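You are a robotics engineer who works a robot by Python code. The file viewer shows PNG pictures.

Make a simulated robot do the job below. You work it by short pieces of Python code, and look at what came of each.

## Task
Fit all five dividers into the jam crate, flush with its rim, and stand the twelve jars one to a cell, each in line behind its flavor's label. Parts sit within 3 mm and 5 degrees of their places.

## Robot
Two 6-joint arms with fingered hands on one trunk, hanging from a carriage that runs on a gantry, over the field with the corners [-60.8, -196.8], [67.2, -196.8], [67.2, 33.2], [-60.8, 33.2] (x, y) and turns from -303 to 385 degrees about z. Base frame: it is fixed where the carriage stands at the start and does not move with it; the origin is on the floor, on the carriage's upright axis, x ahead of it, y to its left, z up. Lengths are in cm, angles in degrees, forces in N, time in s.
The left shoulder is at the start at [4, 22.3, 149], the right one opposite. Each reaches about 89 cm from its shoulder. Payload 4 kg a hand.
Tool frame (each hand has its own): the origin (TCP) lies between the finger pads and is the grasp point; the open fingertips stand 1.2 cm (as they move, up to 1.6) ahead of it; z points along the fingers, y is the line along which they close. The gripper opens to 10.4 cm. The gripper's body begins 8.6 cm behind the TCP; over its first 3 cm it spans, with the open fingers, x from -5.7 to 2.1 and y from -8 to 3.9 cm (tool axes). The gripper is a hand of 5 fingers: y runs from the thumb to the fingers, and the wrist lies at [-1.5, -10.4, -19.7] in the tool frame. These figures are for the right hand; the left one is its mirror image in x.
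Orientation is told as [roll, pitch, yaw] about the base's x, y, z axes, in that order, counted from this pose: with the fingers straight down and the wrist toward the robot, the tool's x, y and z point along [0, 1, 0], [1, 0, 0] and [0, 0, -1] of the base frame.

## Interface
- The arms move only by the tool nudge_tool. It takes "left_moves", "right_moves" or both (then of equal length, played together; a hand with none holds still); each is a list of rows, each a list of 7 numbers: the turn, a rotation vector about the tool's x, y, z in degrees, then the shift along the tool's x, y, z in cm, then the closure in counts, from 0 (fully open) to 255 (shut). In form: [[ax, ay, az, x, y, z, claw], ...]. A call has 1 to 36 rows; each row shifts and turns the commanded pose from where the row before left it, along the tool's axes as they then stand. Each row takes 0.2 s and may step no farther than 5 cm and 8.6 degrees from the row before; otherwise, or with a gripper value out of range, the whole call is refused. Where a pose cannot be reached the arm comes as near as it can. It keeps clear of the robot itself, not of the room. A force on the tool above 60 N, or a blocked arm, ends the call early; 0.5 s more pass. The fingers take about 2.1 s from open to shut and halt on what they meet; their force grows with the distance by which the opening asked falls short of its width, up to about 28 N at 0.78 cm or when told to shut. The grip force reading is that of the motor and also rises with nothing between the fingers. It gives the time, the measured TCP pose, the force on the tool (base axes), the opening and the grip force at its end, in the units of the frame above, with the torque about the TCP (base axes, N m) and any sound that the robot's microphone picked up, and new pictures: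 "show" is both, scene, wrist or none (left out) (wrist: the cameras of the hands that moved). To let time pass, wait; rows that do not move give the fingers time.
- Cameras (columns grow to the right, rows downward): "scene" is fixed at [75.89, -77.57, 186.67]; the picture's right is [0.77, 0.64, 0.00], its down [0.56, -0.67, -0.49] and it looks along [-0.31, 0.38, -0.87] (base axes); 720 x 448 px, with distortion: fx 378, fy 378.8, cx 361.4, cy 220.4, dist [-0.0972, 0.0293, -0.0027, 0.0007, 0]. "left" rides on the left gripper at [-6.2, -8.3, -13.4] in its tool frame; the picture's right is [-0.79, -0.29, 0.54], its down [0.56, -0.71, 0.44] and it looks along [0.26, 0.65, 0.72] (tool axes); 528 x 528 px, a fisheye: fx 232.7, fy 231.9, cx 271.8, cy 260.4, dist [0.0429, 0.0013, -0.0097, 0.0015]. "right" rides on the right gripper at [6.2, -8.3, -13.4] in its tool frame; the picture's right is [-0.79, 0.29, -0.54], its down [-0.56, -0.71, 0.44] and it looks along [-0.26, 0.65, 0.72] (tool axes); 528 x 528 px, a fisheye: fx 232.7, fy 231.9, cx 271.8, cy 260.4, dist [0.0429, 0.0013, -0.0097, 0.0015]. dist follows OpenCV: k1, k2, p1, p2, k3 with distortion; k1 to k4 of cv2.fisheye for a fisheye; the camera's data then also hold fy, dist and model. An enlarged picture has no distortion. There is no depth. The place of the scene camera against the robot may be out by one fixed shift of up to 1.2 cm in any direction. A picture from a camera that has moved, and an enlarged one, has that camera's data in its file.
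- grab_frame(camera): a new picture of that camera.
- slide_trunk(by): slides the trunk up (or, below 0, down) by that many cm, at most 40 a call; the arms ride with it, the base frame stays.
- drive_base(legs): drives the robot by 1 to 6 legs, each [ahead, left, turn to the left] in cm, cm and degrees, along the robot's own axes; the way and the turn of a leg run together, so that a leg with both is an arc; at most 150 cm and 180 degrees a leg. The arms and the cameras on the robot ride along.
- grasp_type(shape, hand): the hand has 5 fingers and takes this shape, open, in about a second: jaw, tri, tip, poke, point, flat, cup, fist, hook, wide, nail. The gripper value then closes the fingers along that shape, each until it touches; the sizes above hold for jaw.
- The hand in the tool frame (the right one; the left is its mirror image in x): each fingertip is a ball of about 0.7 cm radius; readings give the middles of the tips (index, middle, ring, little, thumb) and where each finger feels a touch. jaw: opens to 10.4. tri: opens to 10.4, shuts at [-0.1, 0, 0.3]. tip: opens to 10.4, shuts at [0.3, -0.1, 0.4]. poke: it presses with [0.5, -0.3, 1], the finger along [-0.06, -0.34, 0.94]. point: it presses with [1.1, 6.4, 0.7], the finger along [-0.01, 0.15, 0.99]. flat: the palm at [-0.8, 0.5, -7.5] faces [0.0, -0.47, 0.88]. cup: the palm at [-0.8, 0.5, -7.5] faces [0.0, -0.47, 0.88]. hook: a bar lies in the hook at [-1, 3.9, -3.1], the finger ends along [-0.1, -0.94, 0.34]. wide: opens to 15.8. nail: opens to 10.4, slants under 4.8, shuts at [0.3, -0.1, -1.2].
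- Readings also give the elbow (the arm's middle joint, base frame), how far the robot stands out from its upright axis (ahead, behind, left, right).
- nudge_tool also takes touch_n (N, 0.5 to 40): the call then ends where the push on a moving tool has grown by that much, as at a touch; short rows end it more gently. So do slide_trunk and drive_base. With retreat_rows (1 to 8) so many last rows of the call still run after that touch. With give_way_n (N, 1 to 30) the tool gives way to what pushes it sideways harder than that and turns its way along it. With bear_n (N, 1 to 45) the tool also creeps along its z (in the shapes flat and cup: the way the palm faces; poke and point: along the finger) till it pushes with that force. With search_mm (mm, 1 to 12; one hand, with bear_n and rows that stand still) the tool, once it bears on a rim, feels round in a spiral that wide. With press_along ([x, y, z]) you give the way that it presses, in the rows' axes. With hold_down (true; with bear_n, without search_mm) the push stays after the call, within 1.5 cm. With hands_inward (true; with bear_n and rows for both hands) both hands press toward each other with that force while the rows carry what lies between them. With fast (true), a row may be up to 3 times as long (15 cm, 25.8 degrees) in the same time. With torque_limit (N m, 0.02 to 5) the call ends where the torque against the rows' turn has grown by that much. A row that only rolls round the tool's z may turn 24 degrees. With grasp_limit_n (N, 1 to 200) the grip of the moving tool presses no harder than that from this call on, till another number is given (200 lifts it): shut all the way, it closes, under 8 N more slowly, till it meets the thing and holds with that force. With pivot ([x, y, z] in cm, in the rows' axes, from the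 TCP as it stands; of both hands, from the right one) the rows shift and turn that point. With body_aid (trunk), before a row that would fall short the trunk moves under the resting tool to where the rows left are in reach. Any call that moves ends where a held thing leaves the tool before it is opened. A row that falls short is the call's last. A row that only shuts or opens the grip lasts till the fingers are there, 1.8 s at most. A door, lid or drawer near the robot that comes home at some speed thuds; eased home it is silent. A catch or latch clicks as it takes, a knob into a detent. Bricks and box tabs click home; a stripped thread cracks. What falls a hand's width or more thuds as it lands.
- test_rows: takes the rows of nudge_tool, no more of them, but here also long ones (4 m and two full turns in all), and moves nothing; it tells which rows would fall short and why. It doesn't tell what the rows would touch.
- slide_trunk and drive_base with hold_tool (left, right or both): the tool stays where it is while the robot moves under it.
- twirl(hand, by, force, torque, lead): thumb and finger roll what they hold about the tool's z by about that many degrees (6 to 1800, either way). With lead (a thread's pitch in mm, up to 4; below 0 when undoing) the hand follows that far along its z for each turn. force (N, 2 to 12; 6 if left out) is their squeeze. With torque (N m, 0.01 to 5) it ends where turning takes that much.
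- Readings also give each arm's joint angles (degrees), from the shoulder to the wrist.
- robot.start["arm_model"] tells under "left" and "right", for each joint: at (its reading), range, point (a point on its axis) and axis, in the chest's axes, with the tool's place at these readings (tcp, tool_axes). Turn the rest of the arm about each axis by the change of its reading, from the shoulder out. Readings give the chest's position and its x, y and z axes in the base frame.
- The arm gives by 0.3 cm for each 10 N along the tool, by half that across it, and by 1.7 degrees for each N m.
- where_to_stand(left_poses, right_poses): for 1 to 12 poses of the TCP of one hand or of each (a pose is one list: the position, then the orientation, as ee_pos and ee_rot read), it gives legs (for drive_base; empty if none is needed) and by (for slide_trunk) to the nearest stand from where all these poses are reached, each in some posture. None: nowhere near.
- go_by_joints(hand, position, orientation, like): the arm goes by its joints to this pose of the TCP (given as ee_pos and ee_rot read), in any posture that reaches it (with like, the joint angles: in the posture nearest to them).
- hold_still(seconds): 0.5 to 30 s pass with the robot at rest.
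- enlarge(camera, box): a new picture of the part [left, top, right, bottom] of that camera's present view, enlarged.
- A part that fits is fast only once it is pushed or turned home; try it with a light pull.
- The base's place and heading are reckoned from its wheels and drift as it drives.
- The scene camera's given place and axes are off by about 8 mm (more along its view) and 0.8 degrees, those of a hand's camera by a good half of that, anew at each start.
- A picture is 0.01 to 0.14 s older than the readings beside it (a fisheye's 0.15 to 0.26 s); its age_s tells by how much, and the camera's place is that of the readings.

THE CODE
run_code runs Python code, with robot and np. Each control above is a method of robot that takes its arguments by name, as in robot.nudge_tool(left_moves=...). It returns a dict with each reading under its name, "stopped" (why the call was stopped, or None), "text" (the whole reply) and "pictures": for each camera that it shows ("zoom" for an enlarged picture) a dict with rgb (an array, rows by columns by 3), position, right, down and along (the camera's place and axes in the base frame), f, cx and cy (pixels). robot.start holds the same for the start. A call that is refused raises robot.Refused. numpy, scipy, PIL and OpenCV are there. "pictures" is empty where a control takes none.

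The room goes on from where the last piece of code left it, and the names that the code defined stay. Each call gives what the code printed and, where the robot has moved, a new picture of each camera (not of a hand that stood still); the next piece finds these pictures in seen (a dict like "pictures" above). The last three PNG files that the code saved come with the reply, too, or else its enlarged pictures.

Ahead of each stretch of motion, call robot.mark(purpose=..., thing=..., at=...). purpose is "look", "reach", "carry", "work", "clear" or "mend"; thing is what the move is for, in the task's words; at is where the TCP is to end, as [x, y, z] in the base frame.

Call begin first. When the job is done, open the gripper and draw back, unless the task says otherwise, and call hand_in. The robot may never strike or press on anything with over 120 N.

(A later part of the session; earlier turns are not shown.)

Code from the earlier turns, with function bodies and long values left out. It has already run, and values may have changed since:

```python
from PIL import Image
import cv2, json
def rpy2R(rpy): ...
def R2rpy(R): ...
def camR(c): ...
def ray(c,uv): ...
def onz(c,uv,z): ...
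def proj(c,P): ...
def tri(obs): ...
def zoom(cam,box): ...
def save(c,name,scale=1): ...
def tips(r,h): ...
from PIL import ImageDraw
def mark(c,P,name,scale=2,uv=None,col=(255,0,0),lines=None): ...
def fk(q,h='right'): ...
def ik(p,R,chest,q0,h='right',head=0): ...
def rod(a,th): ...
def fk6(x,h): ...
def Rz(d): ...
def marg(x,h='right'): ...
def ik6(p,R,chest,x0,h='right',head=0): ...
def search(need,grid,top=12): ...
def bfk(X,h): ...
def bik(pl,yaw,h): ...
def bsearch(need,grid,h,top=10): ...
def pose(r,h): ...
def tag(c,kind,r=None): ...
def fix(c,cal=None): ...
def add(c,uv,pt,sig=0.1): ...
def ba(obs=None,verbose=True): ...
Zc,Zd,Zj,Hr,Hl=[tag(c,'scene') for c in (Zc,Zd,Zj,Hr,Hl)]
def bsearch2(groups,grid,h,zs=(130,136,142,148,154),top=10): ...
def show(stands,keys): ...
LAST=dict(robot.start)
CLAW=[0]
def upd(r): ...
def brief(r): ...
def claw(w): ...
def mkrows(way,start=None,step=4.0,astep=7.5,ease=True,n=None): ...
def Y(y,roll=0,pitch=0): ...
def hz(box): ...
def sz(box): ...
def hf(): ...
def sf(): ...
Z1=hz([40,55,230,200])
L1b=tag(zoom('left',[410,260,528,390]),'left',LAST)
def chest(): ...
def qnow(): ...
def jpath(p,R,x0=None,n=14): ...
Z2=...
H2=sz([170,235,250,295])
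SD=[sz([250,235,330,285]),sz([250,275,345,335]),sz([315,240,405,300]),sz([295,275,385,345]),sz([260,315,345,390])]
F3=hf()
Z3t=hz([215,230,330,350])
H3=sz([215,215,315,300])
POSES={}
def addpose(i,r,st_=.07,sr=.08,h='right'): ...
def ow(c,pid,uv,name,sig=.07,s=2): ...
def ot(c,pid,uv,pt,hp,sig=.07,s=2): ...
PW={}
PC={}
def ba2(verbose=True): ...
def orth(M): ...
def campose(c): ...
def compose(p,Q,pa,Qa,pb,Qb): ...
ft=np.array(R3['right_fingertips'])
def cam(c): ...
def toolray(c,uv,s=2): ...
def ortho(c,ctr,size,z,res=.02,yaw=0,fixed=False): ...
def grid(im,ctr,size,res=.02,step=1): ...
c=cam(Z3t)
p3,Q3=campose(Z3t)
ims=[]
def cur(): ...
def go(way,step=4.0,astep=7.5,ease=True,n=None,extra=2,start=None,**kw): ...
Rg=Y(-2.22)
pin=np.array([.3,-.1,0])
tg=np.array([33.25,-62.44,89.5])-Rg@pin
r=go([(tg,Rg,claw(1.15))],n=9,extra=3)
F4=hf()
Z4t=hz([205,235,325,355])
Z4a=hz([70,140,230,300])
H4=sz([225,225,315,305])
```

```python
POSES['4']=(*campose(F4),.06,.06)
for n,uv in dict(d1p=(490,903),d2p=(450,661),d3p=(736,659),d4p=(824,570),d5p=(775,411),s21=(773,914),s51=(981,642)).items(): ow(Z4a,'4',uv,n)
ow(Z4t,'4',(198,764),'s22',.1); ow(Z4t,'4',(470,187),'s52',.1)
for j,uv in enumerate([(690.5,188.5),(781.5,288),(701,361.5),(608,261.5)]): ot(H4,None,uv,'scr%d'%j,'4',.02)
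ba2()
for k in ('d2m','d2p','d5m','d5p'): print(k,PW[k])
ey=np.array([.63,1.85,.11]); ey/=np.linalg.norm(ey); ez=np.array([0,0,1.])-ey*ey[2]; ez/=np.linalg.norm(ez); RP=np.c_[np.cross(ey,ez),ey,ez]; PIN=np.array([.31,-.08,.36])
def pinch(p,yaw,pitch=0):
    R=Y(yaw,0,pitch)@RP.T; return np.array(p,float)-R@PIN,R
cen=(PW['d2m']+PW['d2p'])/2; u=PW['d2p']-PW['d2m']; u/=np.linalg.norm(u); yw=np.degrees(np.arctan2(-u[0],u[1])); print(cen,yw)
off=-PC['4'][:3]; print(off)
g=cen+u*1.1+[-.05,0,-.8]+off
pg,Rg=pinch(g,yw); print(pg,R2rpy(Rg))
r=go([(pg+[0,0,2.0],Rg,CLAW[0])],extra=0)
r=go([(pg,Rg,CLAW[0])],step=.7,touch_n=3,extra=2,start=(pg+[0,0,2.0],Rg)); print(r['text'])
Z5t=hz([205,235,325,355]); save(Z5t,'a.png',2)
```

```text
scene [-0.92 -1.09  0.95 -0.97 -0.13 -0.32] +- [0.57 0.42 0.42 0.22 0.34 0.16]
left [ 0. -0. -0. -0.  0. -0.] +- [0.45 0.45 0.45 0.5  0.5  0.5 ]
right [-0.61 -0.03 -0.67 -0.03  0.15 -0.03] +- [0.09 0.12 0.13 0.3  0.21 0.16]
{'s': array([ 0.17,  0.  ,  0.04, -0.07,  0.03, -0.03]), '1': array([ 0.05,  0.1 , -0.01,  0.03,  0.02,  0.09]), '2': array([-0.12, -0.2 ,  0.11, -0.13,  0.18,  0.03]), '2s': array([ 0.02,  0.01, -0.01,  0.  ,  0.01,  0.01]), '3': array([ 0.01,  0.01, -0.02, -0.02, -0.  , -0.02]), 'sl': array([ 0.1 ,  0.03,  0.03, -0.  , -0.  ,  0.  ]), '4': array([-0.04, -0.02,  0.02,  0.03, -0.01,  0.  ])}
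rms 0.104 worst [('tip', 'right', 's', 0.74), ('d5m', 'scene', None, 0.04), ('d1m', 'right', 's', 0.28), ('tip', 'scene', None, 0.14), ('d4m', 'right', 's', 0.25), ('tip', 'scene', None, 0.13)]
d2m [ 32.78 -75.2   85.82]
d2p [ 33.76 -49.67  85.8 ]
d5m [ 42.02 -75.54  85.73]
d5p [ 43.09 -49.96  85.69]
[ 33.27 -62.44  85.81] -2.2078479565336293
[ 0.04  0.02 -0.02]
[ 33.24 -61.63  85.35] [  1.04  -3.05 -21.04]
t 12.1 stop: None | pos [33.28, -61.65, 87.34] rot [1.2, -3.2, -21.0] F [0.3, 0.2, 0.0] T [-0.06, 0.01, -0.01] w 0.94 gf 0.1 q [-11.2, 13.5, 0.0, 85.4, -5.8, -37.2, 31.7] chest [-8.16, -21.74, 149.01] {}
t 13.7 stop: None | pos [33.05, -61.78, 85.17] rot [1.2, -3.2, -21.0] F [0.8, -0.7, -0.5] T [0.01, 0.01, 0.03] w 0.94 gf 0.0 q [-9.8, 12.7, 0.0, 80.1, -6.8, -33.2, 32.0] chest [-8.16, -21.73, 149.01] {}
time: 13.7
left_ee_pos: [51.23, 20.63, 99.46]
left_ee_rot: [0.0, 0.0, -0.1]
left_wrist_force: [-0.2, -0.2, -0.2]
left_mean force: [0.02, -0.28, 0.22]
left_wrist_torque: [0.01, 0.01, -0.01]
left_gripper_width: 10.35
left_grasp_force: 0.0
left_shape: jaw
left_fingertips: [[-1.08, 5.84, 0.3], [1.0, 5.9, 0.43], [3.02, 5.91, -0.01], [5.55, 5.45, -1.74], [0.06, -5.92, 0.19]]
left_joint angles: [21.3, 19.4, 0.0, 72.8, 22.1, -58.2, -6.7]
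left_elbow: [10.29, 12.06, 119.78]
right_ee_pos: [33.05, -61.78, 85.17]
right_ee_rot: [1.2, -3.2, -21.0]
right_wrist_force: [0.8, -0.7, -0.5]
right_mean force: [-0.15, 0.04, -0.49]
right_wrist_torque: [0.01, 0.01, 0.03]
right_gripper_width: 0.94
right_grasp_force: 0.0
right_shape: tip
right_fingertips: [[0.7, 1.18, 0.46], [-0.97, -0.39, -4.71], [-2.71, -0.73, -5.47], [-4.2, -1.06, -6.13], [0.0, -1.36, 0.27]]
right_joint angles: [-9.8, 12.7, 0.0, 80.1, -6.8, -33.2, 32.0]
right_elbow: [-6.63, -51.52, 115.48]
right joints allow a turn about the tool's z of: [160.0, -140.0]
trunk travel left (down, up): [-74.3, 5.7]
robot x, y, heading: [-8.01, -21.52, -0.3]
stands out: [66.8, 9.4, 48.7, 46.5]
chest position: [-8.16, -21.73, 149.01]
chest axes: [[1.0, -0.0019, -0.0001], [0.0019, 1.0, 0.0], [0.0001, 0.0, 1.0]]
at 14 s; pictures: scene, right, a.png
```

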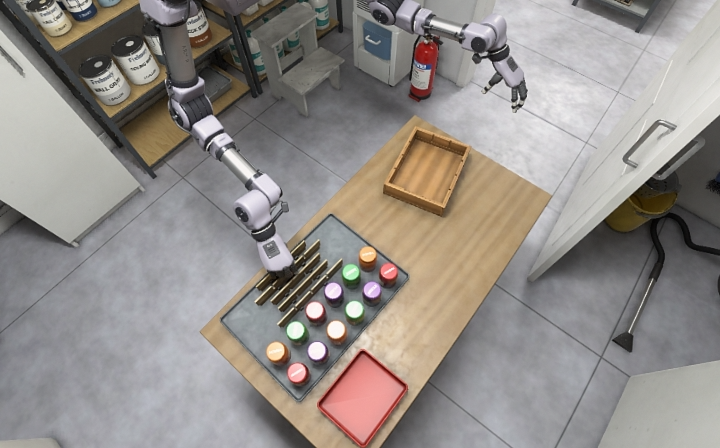

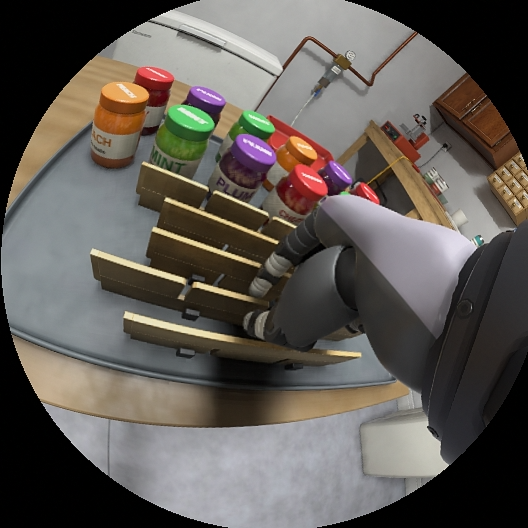

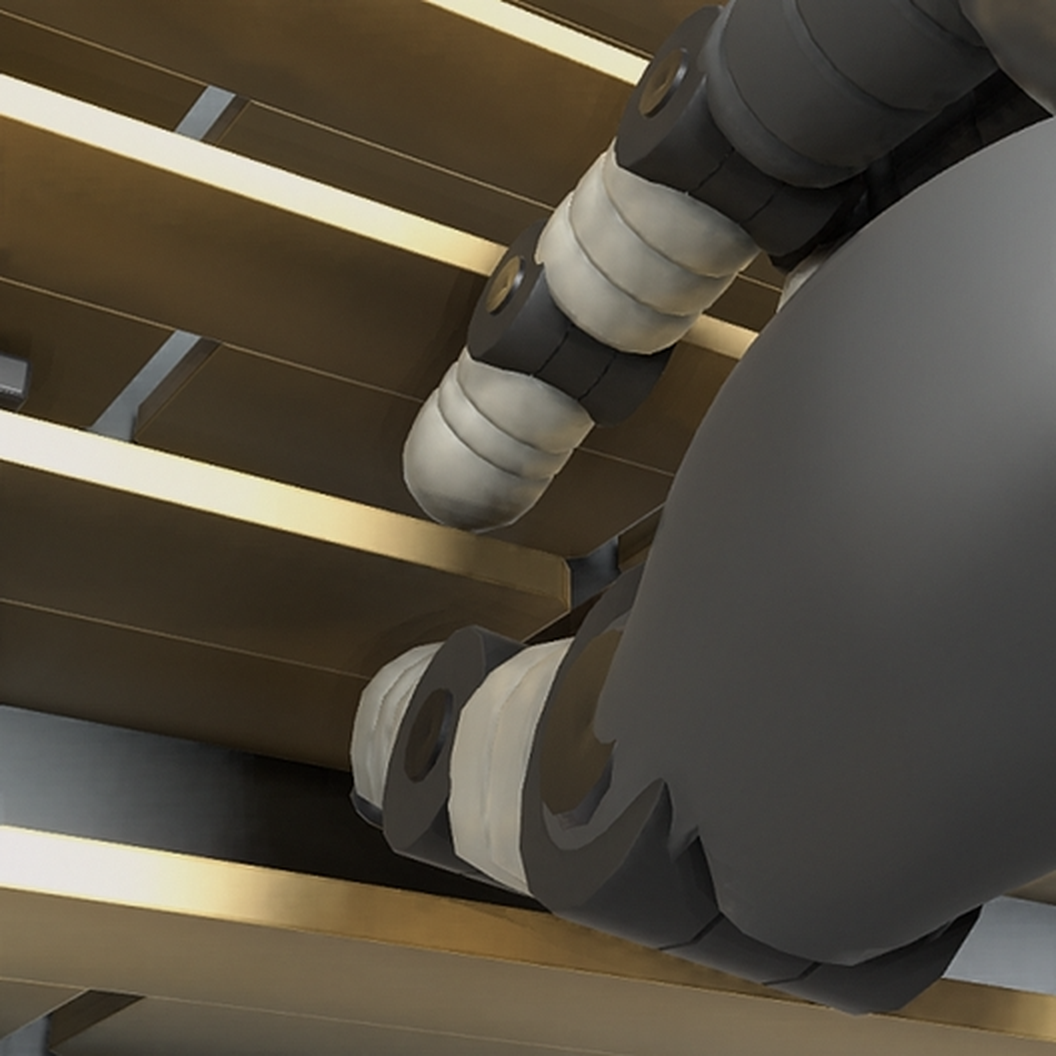

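```python
R5=dict(LAST); F5=hf(); Z5a=hz([70,130,240,350]); Z5c=hz([270,300,380,400])
print(campose(F5)[0],R2rpy(campose(F5)[1]))
mark(cam(Z5t),tips(LAST,'right'),'a.png',lines=[(PW['d2m'],PW['d2p']),(PW['d3m'],PW['d3p']),(PW['d1m'],PW['d1p'])]); mark(cam(Z5a),[PW['d%dp'%i] for i in range(1,6)]+[PW['s21'],PW['s51']],'b.png');mark(cam(Z5c),[PW['d1m'],PW['d2m']],'c.png')
print(tips(LAST,'right'))
```

```text
[ 33.04 -61.7   85.27] [  1.19  -3.2  -20.79]
[[ 34.43 -61.55  84.79]
 [ 32.06 -62.54  89.83]
 [ 31.08 -64.05  90.53]
 [ 30.2  -65.32  91.14]
 [ 31.8  -61.29  84.82]]
at 14 s; pictures: a.png, b.png, c.png
```

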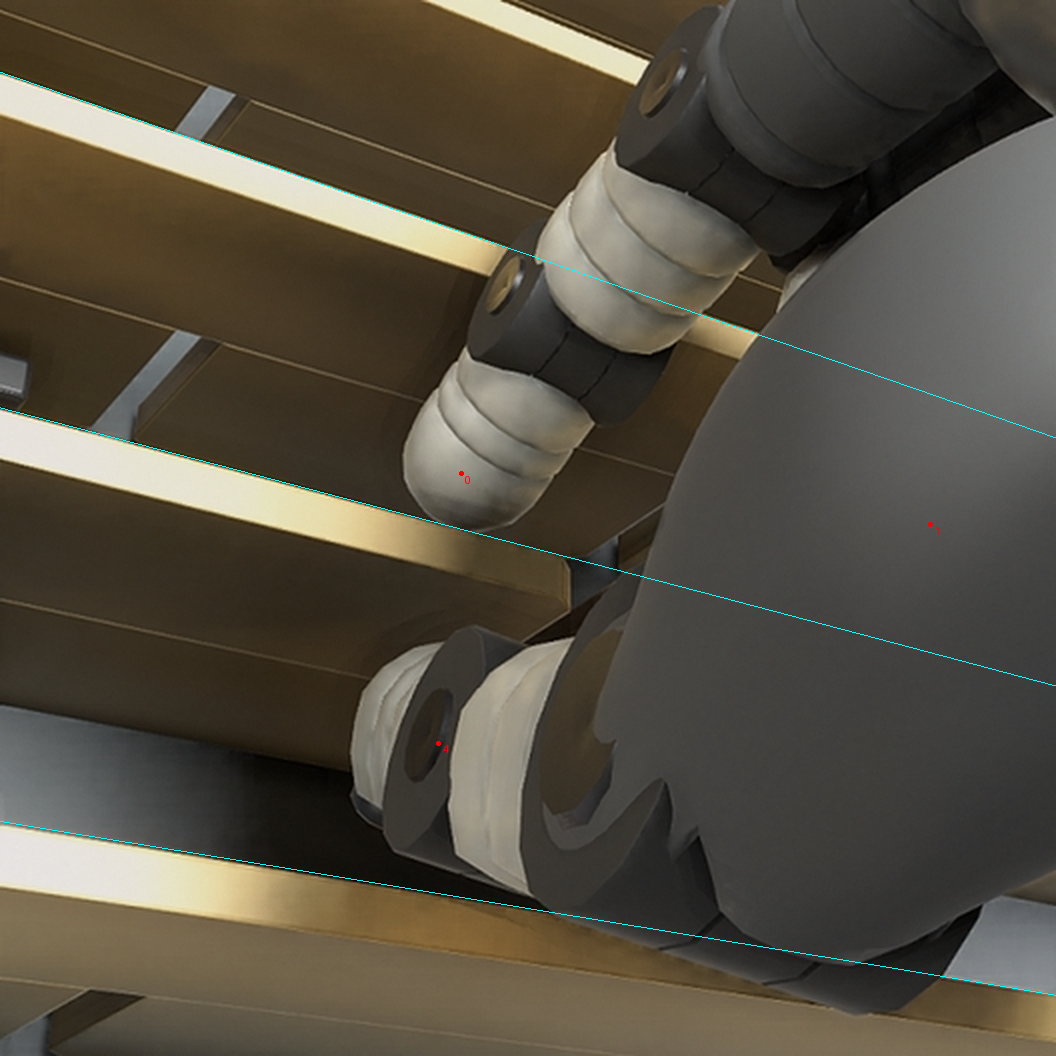

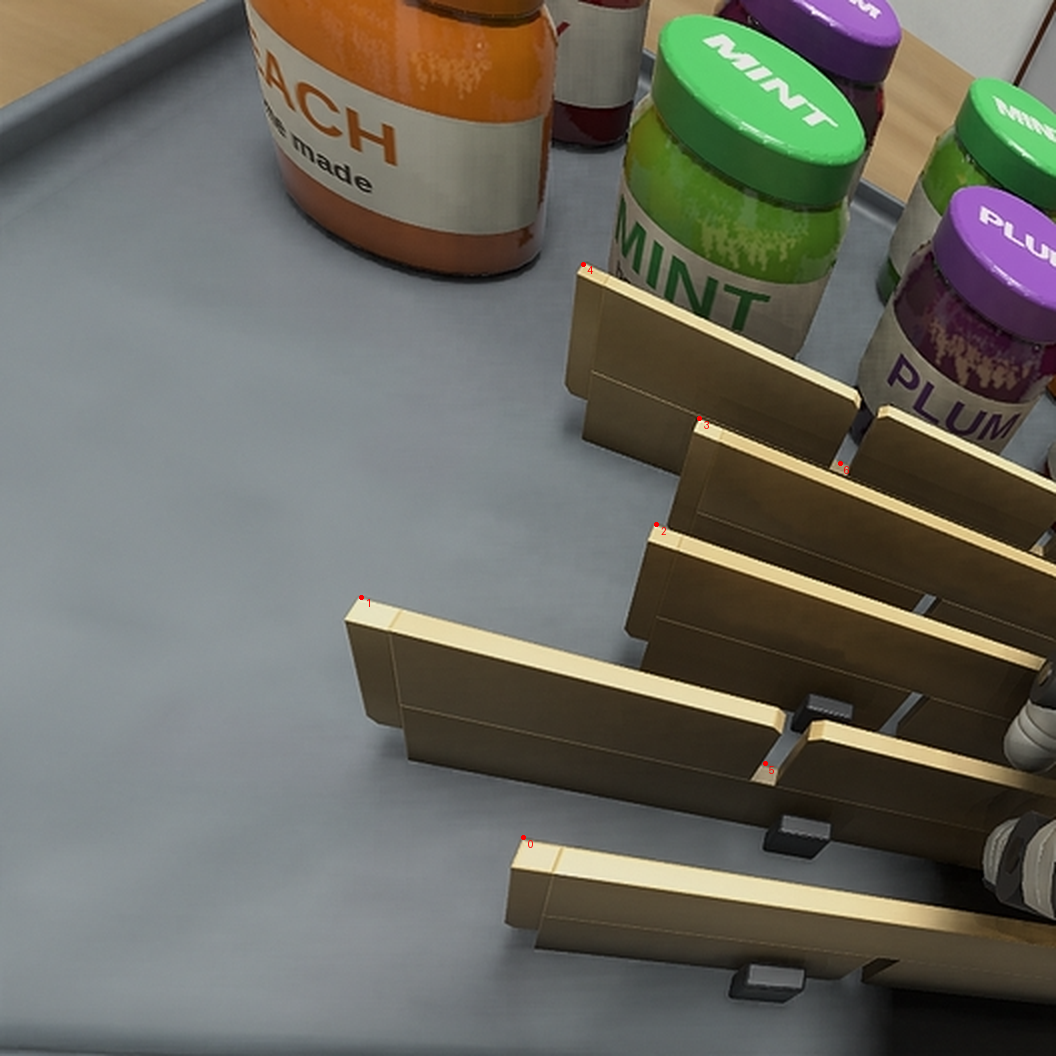

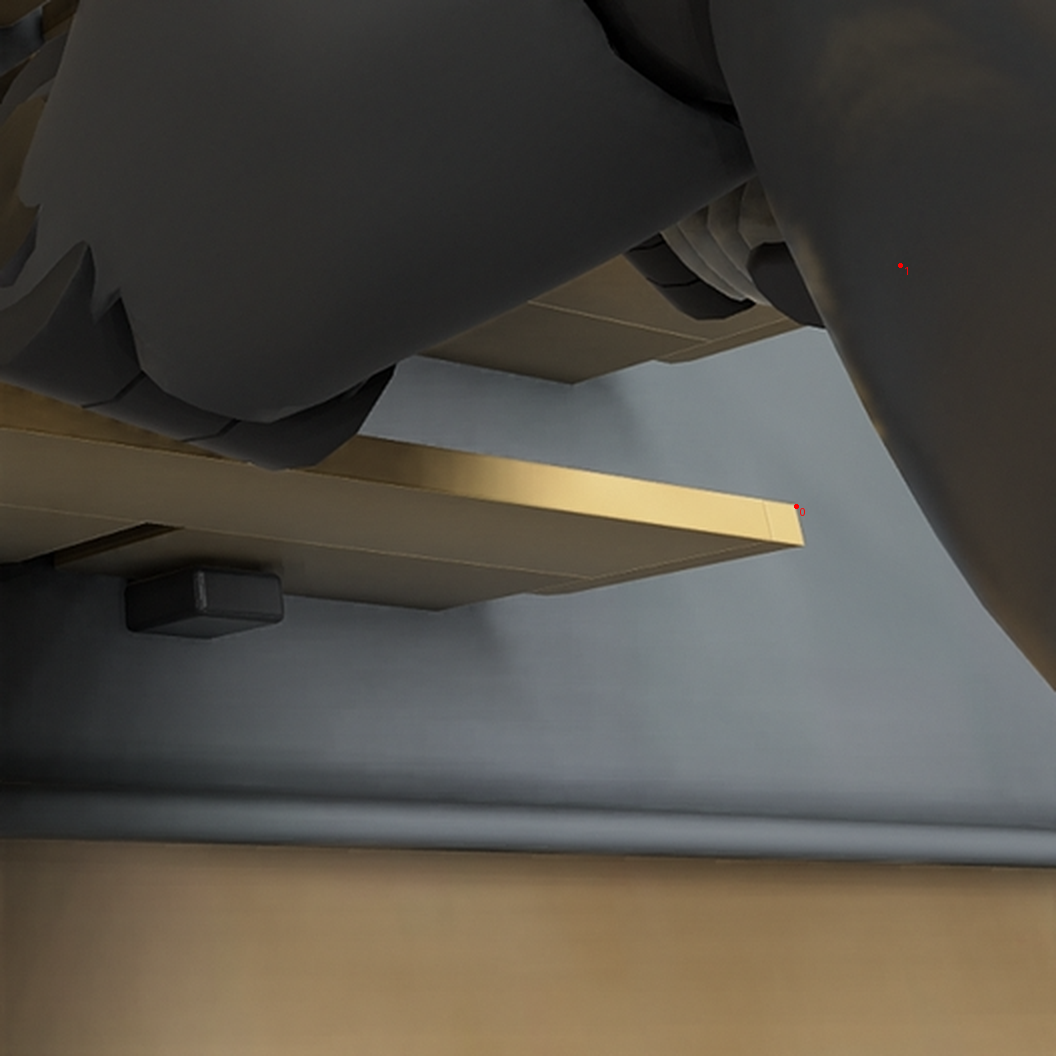

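```python
POSES['5']=(*campose(F5),.12,.1)
CMD=[pg.copy(),Rg.copy()]
def mv(way,**kw):
    r=go(way,start=tuple(CMD),**kw)
    if r['stopped'] is None: CMD[:]=[np.array(way[-1][0],float),way[-1][1]]
    else: CMD[:]=list(cur())
    return r
def grip(c,extra=1,**kw):
    r=upd(robot.nudge_tool(right_moves=[[0,0,0,0,0,0,c]]*(1+extra),**kw)); CLAW[0]=c; brief(r); return r
r=grip(255,extra=2); print(r['right_fingertips'],[l for l in r['text'].split('\n') if 'touch' in l or 'feel' in l])
Z6t=hz([205,235,325,355]); save(Z6t,'a.png',2)
```

```text
t 15.2 stop: None | pos [33.08, -61.64, 85.19] rot [0.9, -3.1, -21.3] F [0.5, 0.3, -0.4] T [-0.04, -0.01, -0.14] w 0.01 gf 28.3 q [-9.6, 12.5, 0.0, 79.8, -7.7, -33.5, 32.7] chest [-8.15, -21.73, 149.01] {'right_touch': [[0.54, 0.16, 0.41], None, None, None, [-0.11, -0.11, 0.11]]}
[[0.64, 0.39, 0.37], [-0.99, -0.36, -5.39], [-2.54, -0.6, -6.18], [-4.18, -1.03, -6.72], [-0.23, -0.63, 0.22]] ['right_touch: [[0.54, 0.16, 0.41], -, -, -, [-0.11, -0.11, 0.11]]']
at 15 s; pictures: scene, right, a.png
```

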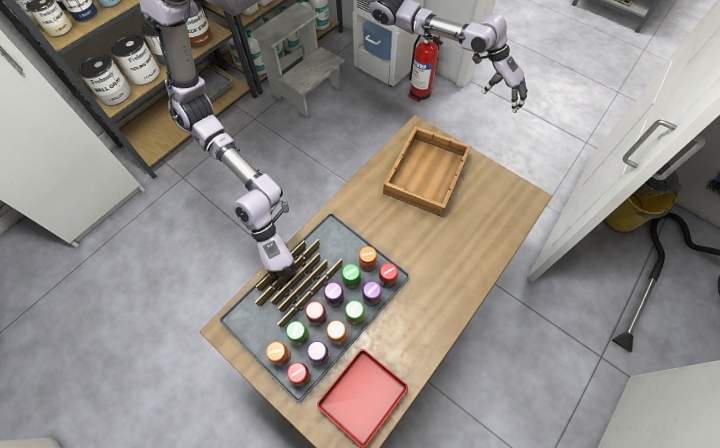

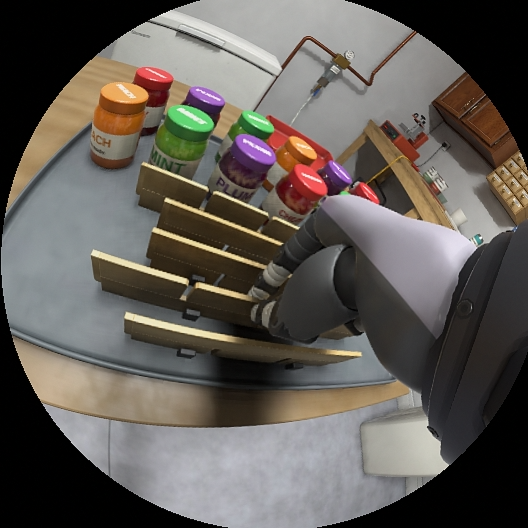

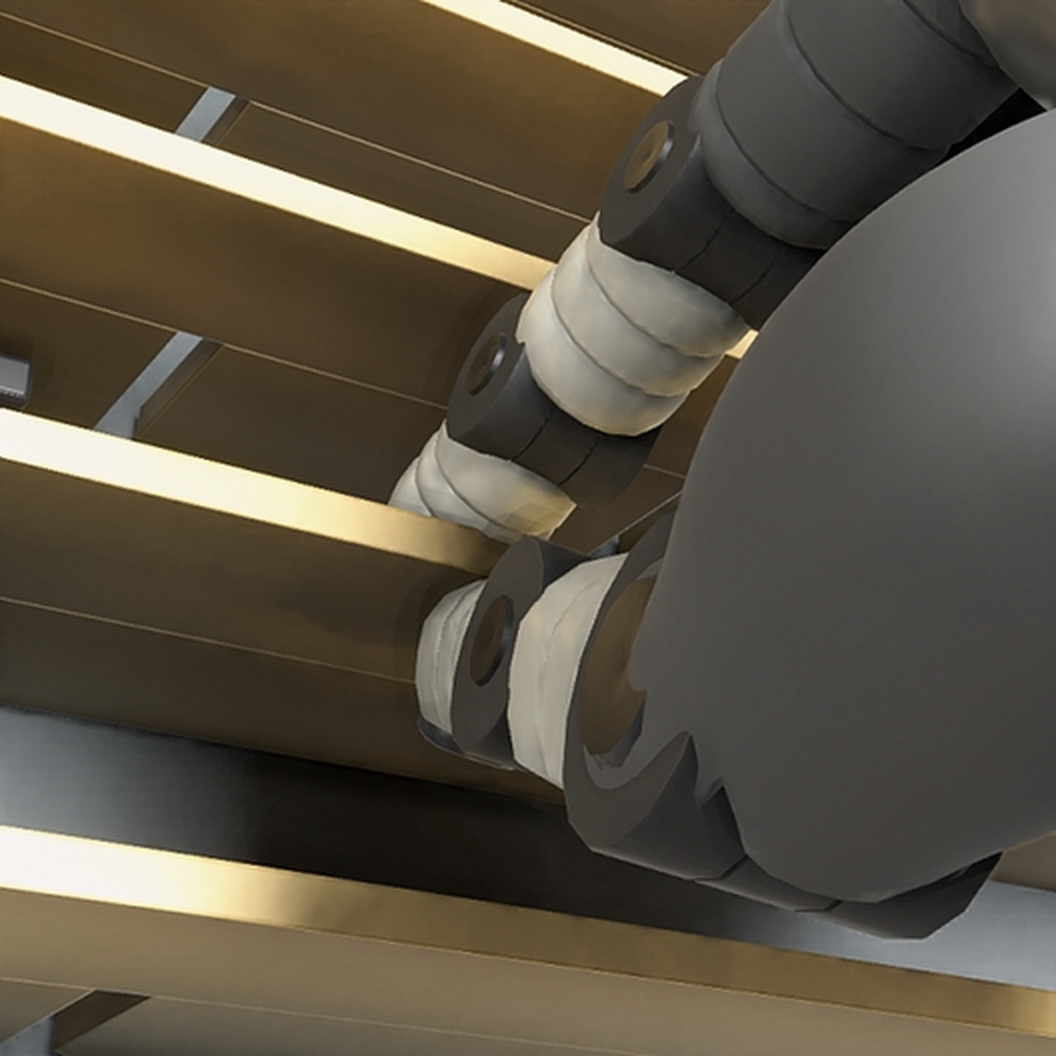

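```python
r=grip(255,extra=2,grasp_limit_n=9); print(r['right_fingertips'])
Z6t=hz([205,235,325,355]); save(Z6t,'a.png',2)
```

```text
t 16.2 stop: None | pos [33.06, -61.66, 85.18] rot [0.8, -3.0, -21.2] F [0.1, -0.4, 0.6] T [0.01, -0.03, -0.02] w 0.01 gf 9.8 q [-9.6, 12.5, 0.0, 79.9, -7.6, -33.6, 32.4] chest [-8.15, -21.73, 149.01] {'right_touch': [[0.38, 0.03, 0.41], None, None, None, [0.1, -0.36, 0.27]]}
[[0.64, 0.39, 0.37], [-0.91, -0.15, -5.8], [-2.69, -0.39, -6.61], [-4.3, -0.66, -7.14], [-0.16, -0.81, 0.34]]
at 16 s; pictures: scene, a.png
```

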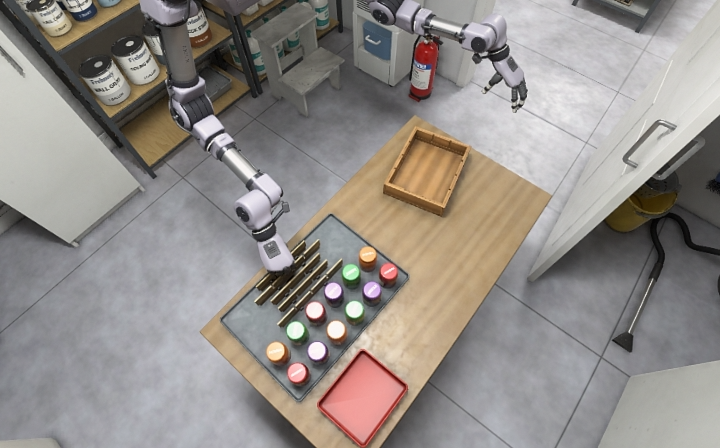

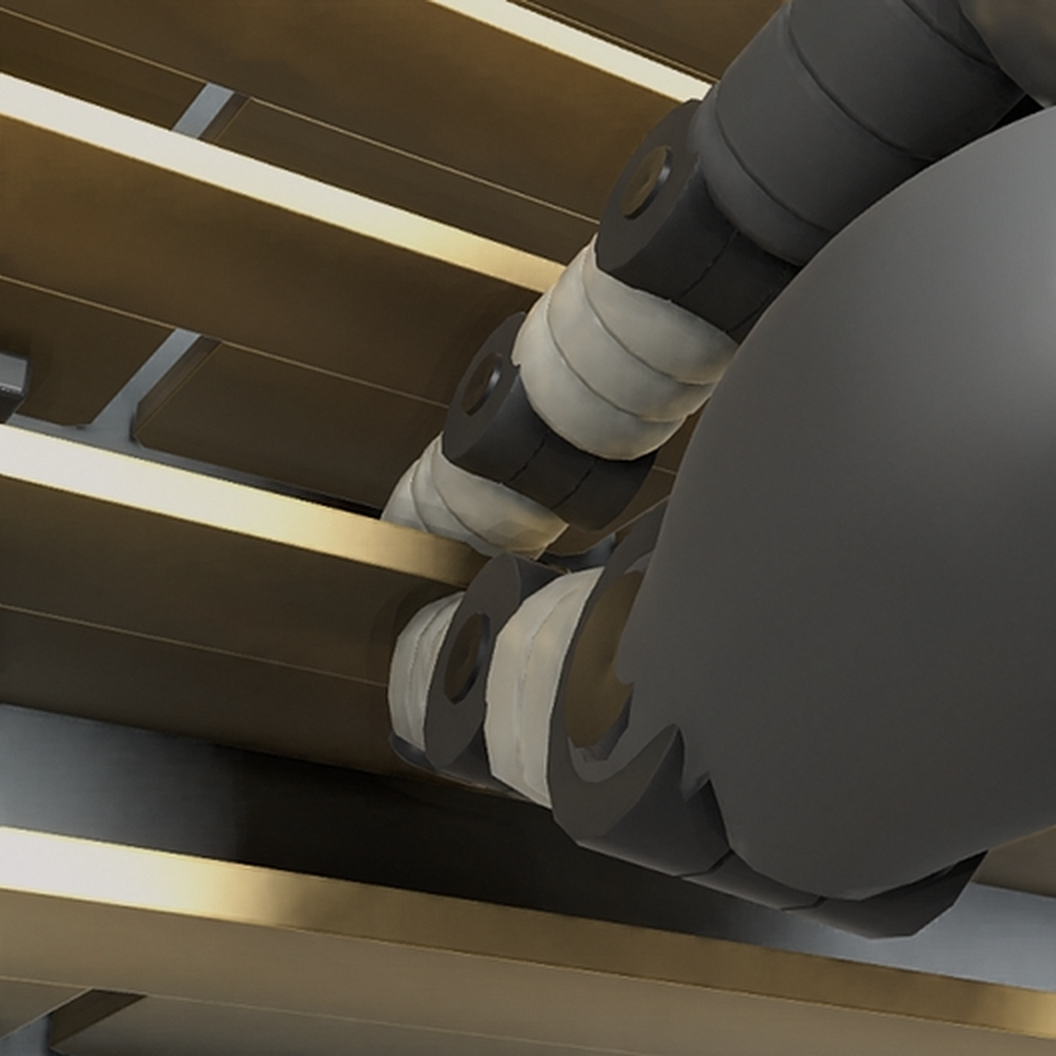

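```python
robot.mark(purpose='carry',thing='long divider',at=[40.5,-6.5,85.3])
r=mv([(pg+[0,0,2.0],Rg,255)],step=.8,extra=0)
r=mv([(pg+[0,0,8.5],Rg,255)],step=2.5,extra=3)
R7=dict(LAST); F7=hf(); Z7a=hz([70,200,240,370]); Z7c=hz([270,300,380,400]); H7=sz([235,220,325,315])
save(Z7a,'a.png',2); save(Z7c,'b.png',2); save(H7,'c.png',2)
```

```text
t 17.7 stop: None | pos [33.08, -61.54, 87.14] rot [0.8, -3.0, -21.2] F [1.0, 0.1, -0.5] T [-0.05, 0.01, 0.01] w 0.01 gf 8.6 q [-11.1, 13.4, 0.0, 85.2, -6.2, -37.5, 31.9] chest [-8.15, -21.73, 149.01] {'right_touch': [[0.46, -0.1, 0.4], None, None, None, [0.12, -0.3, 0.3]]}
t 19.2 stop: None | pos [33.21, -61.48, 93.7] rot [0.8, -3.0, -21.2] F [0.5, 0.2, -0.6] T [0.02, 0.02, 0.01] w 0.01 gf 8.4 q [-13.9, 16.5, 0.0, 99.5, -3.1, -49.2, 31.7] chest [-8.16, -21.73, 149.01] {'right_touch': [[0.35, 0.0, 0.39], None, None, None, [0.24, -0.31, 0.26]]}
at 19 s; pictures: scene, right, a.png, b.png, c.png
```

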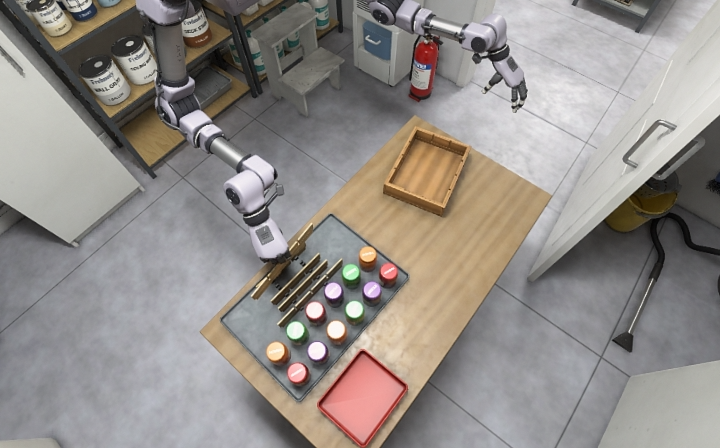

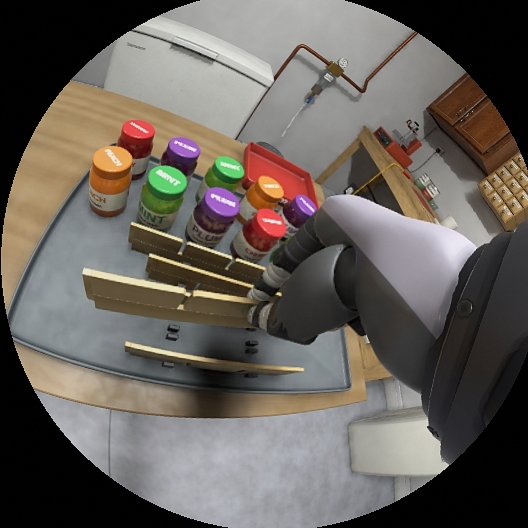

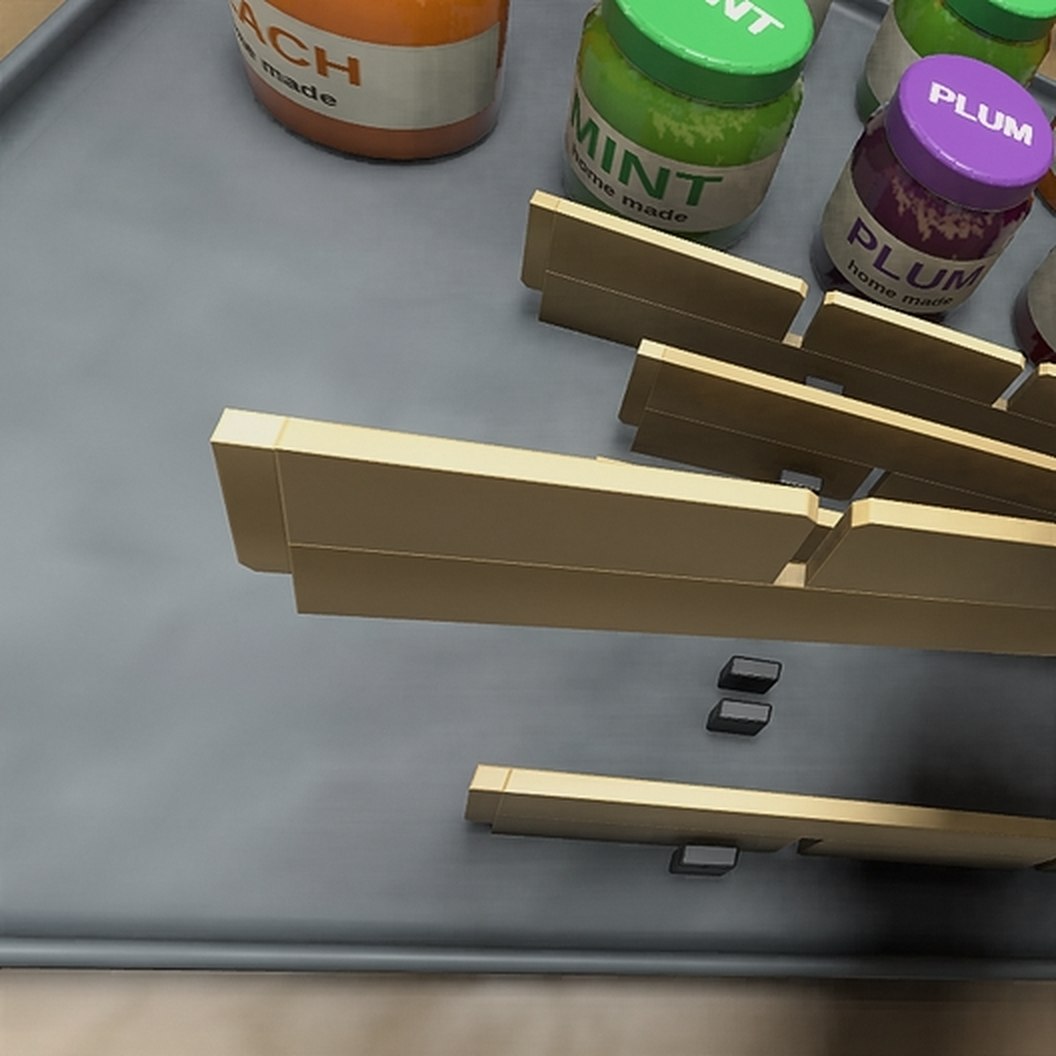

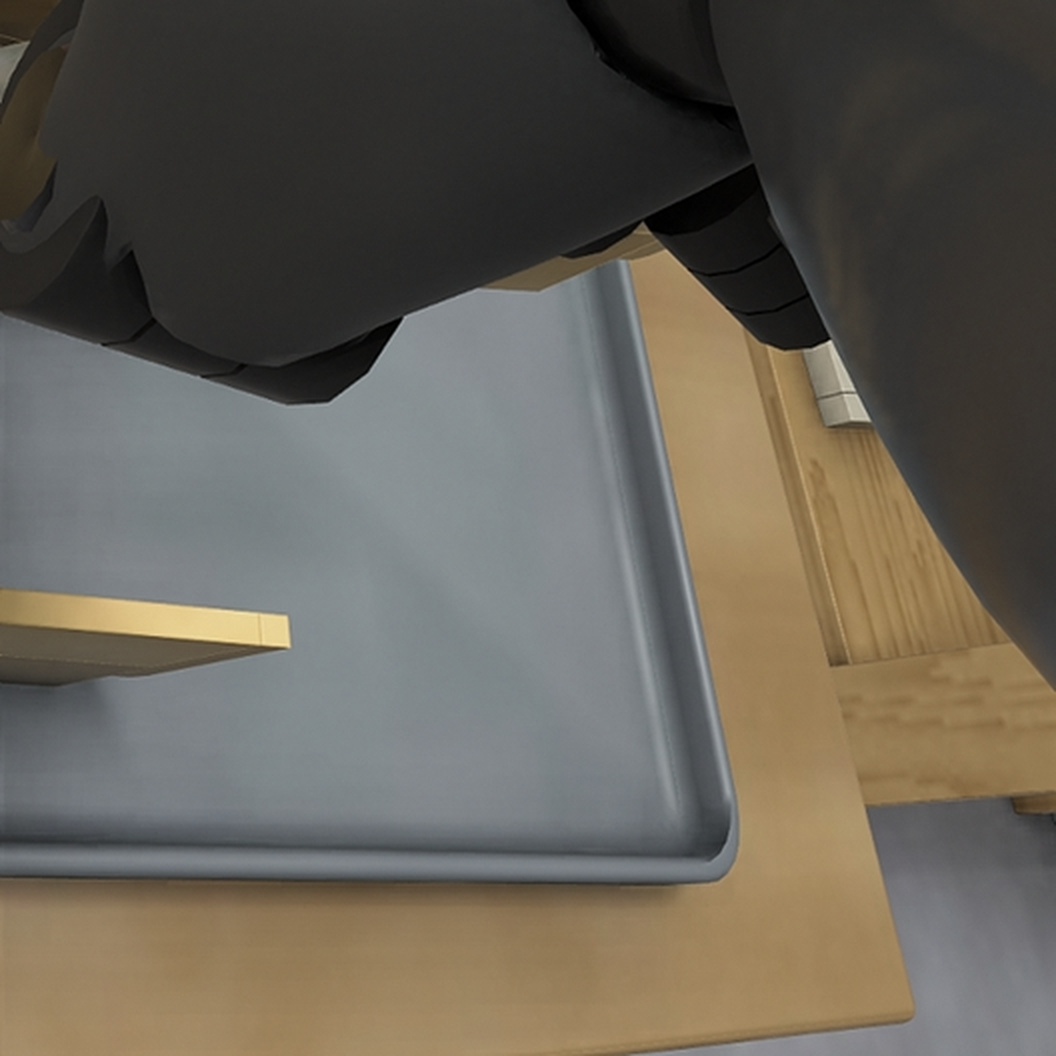

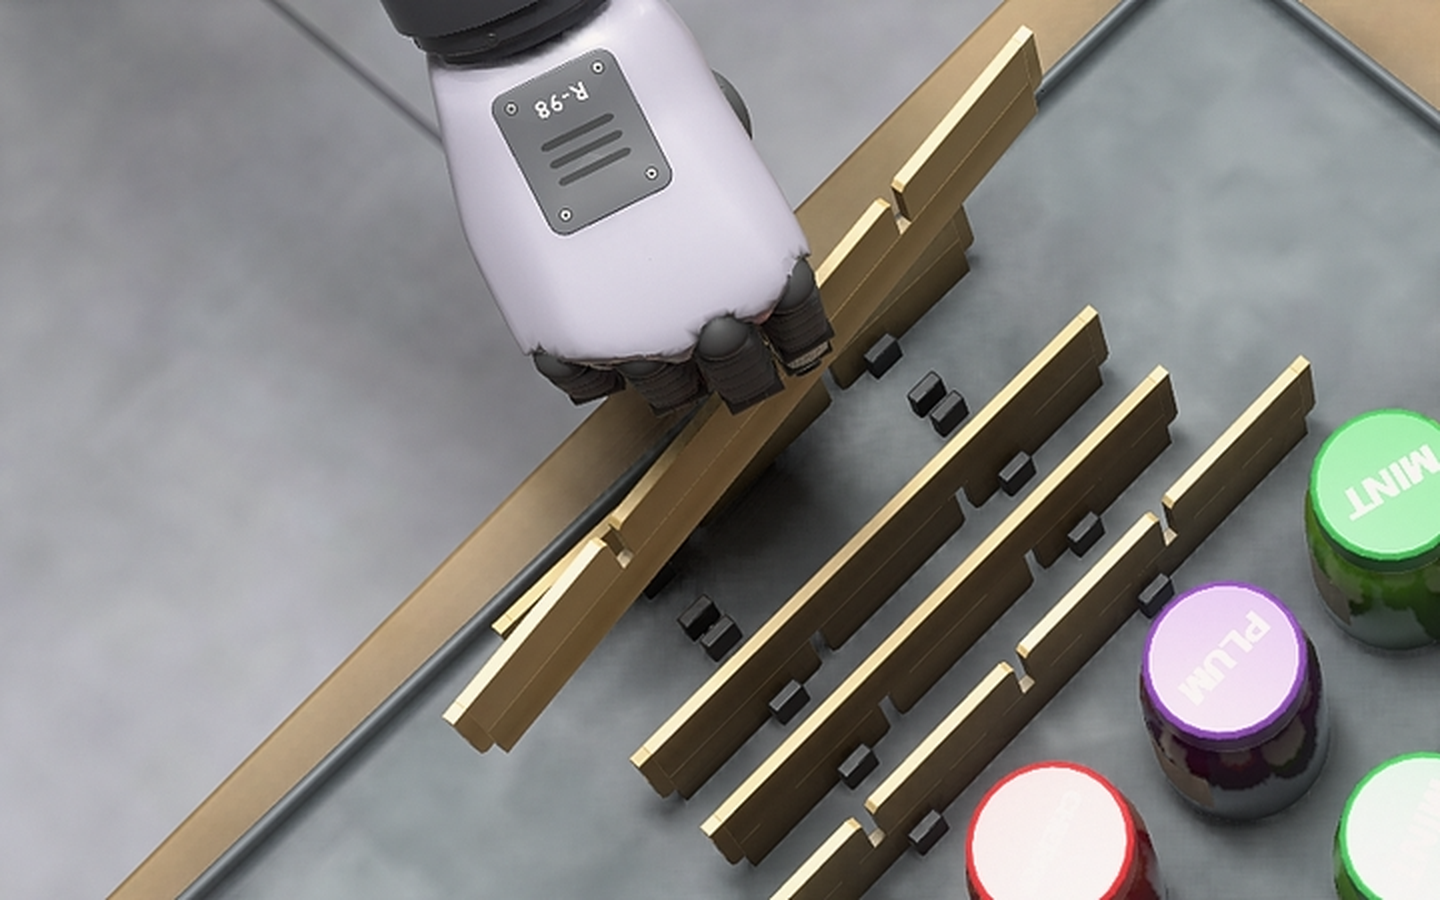

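```python
def px(uv,s=2): return (np.array(uv,float)+.5)/s-.5
def onplane(c,uv,P0,n,s=2):
    c=cam(c); d=ray(c,px(uv,s)); t=((P0-c['position'])@n)/(d@n); return c['position']+d*t[:,None]
u2=PW['d2p']-PW['d2m']; u2/=np.linalg.norm(u2); n2=np.cross(u2,[0,0,1]); c2=(PW['d2p']+PW['d2m'])/2
B=np.c_[n2,u2,[0,0,1]]
print((onplane(Z4a,[(441,668),(460,654),(473,686),(449,764),(457,773),(474,777),(477,810),(770,866),(780,877),(758,916),(778,927),(806,891),(817,884)],c2-n2*.215+[.04,.02,-.02],n2)-c2)@B)
print((onplane(Z4a,[(441,668),(460,654)],c2,np.array([0,0,1.]))-c2)@B)
SC=[sz([380,120,478,181]),sz([380,160,478,221])]
for n,uv in dict(cA=(299,49),cB=(527,129),cC=(417,381),cD=(167,285),cDb=(166,320),cCb=(405,416)).items(): ow(Zc,None,uv,n,.04,1)
for n,uv in dict(cC=(558,121),cD=(290,186),cDb=(382,348),cCb=(590,261)).items(): ow(Z2,'2',uv,n,.08)
for n,uv in dict(cC=(139,90),cCb=(203,240)).items(): ow(Z1,'1',uv,n,.1)
ba2(False); print({k:PW[k] for k in ('cC','cD','cCb','cDb')})
zr=(PW['cC'][2]+PW['cD'][2])/2
im=np.maximum(ortho(SC[0],(43.7,-6.4),(24,31),zr,.025,13.7),ortho(SC[1],(43.7,-6.4),(24,31),zr,.025,13.7))
save(grid(im,(0,0),(24,31),.025),'a.png'); save(L1b,'b.png',2)
```

```text
[[-0.18 12.77  0.04]
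 [-0.18 12.42  0.85]
 [-0.18 12.23  0.07]
 [-0.18 12.78 -3.48]
 [-0.18 12.64 -3.67]
 [-0.18 12.3  -3.42]
 [-0.18 12.27 -4.89]
 [-0.18  6.74 -0.08]
 [-0.18  6.5  -0.27]
 [-0.18  6.51 -2.39]
 [-0.18  6.08 -2.36]
 [-0.18  5.98 -0.22]
 [-0.18  5.88  0.28]]
[[-0.16 12.78  0.  ]
 [ 0.23 12.78  0.  ]]
{'cC': array([ 57.16, -17.15,  86.29]), 'cD': array([ 36.89, -22.25,  86.43]), 'cCb': array([ 57.17, -16.9 ,  80.35]), 'cDb': array([ 36.94, -22.  ,  80.71])}
at 19 s; pictures: a.png, b.png
```

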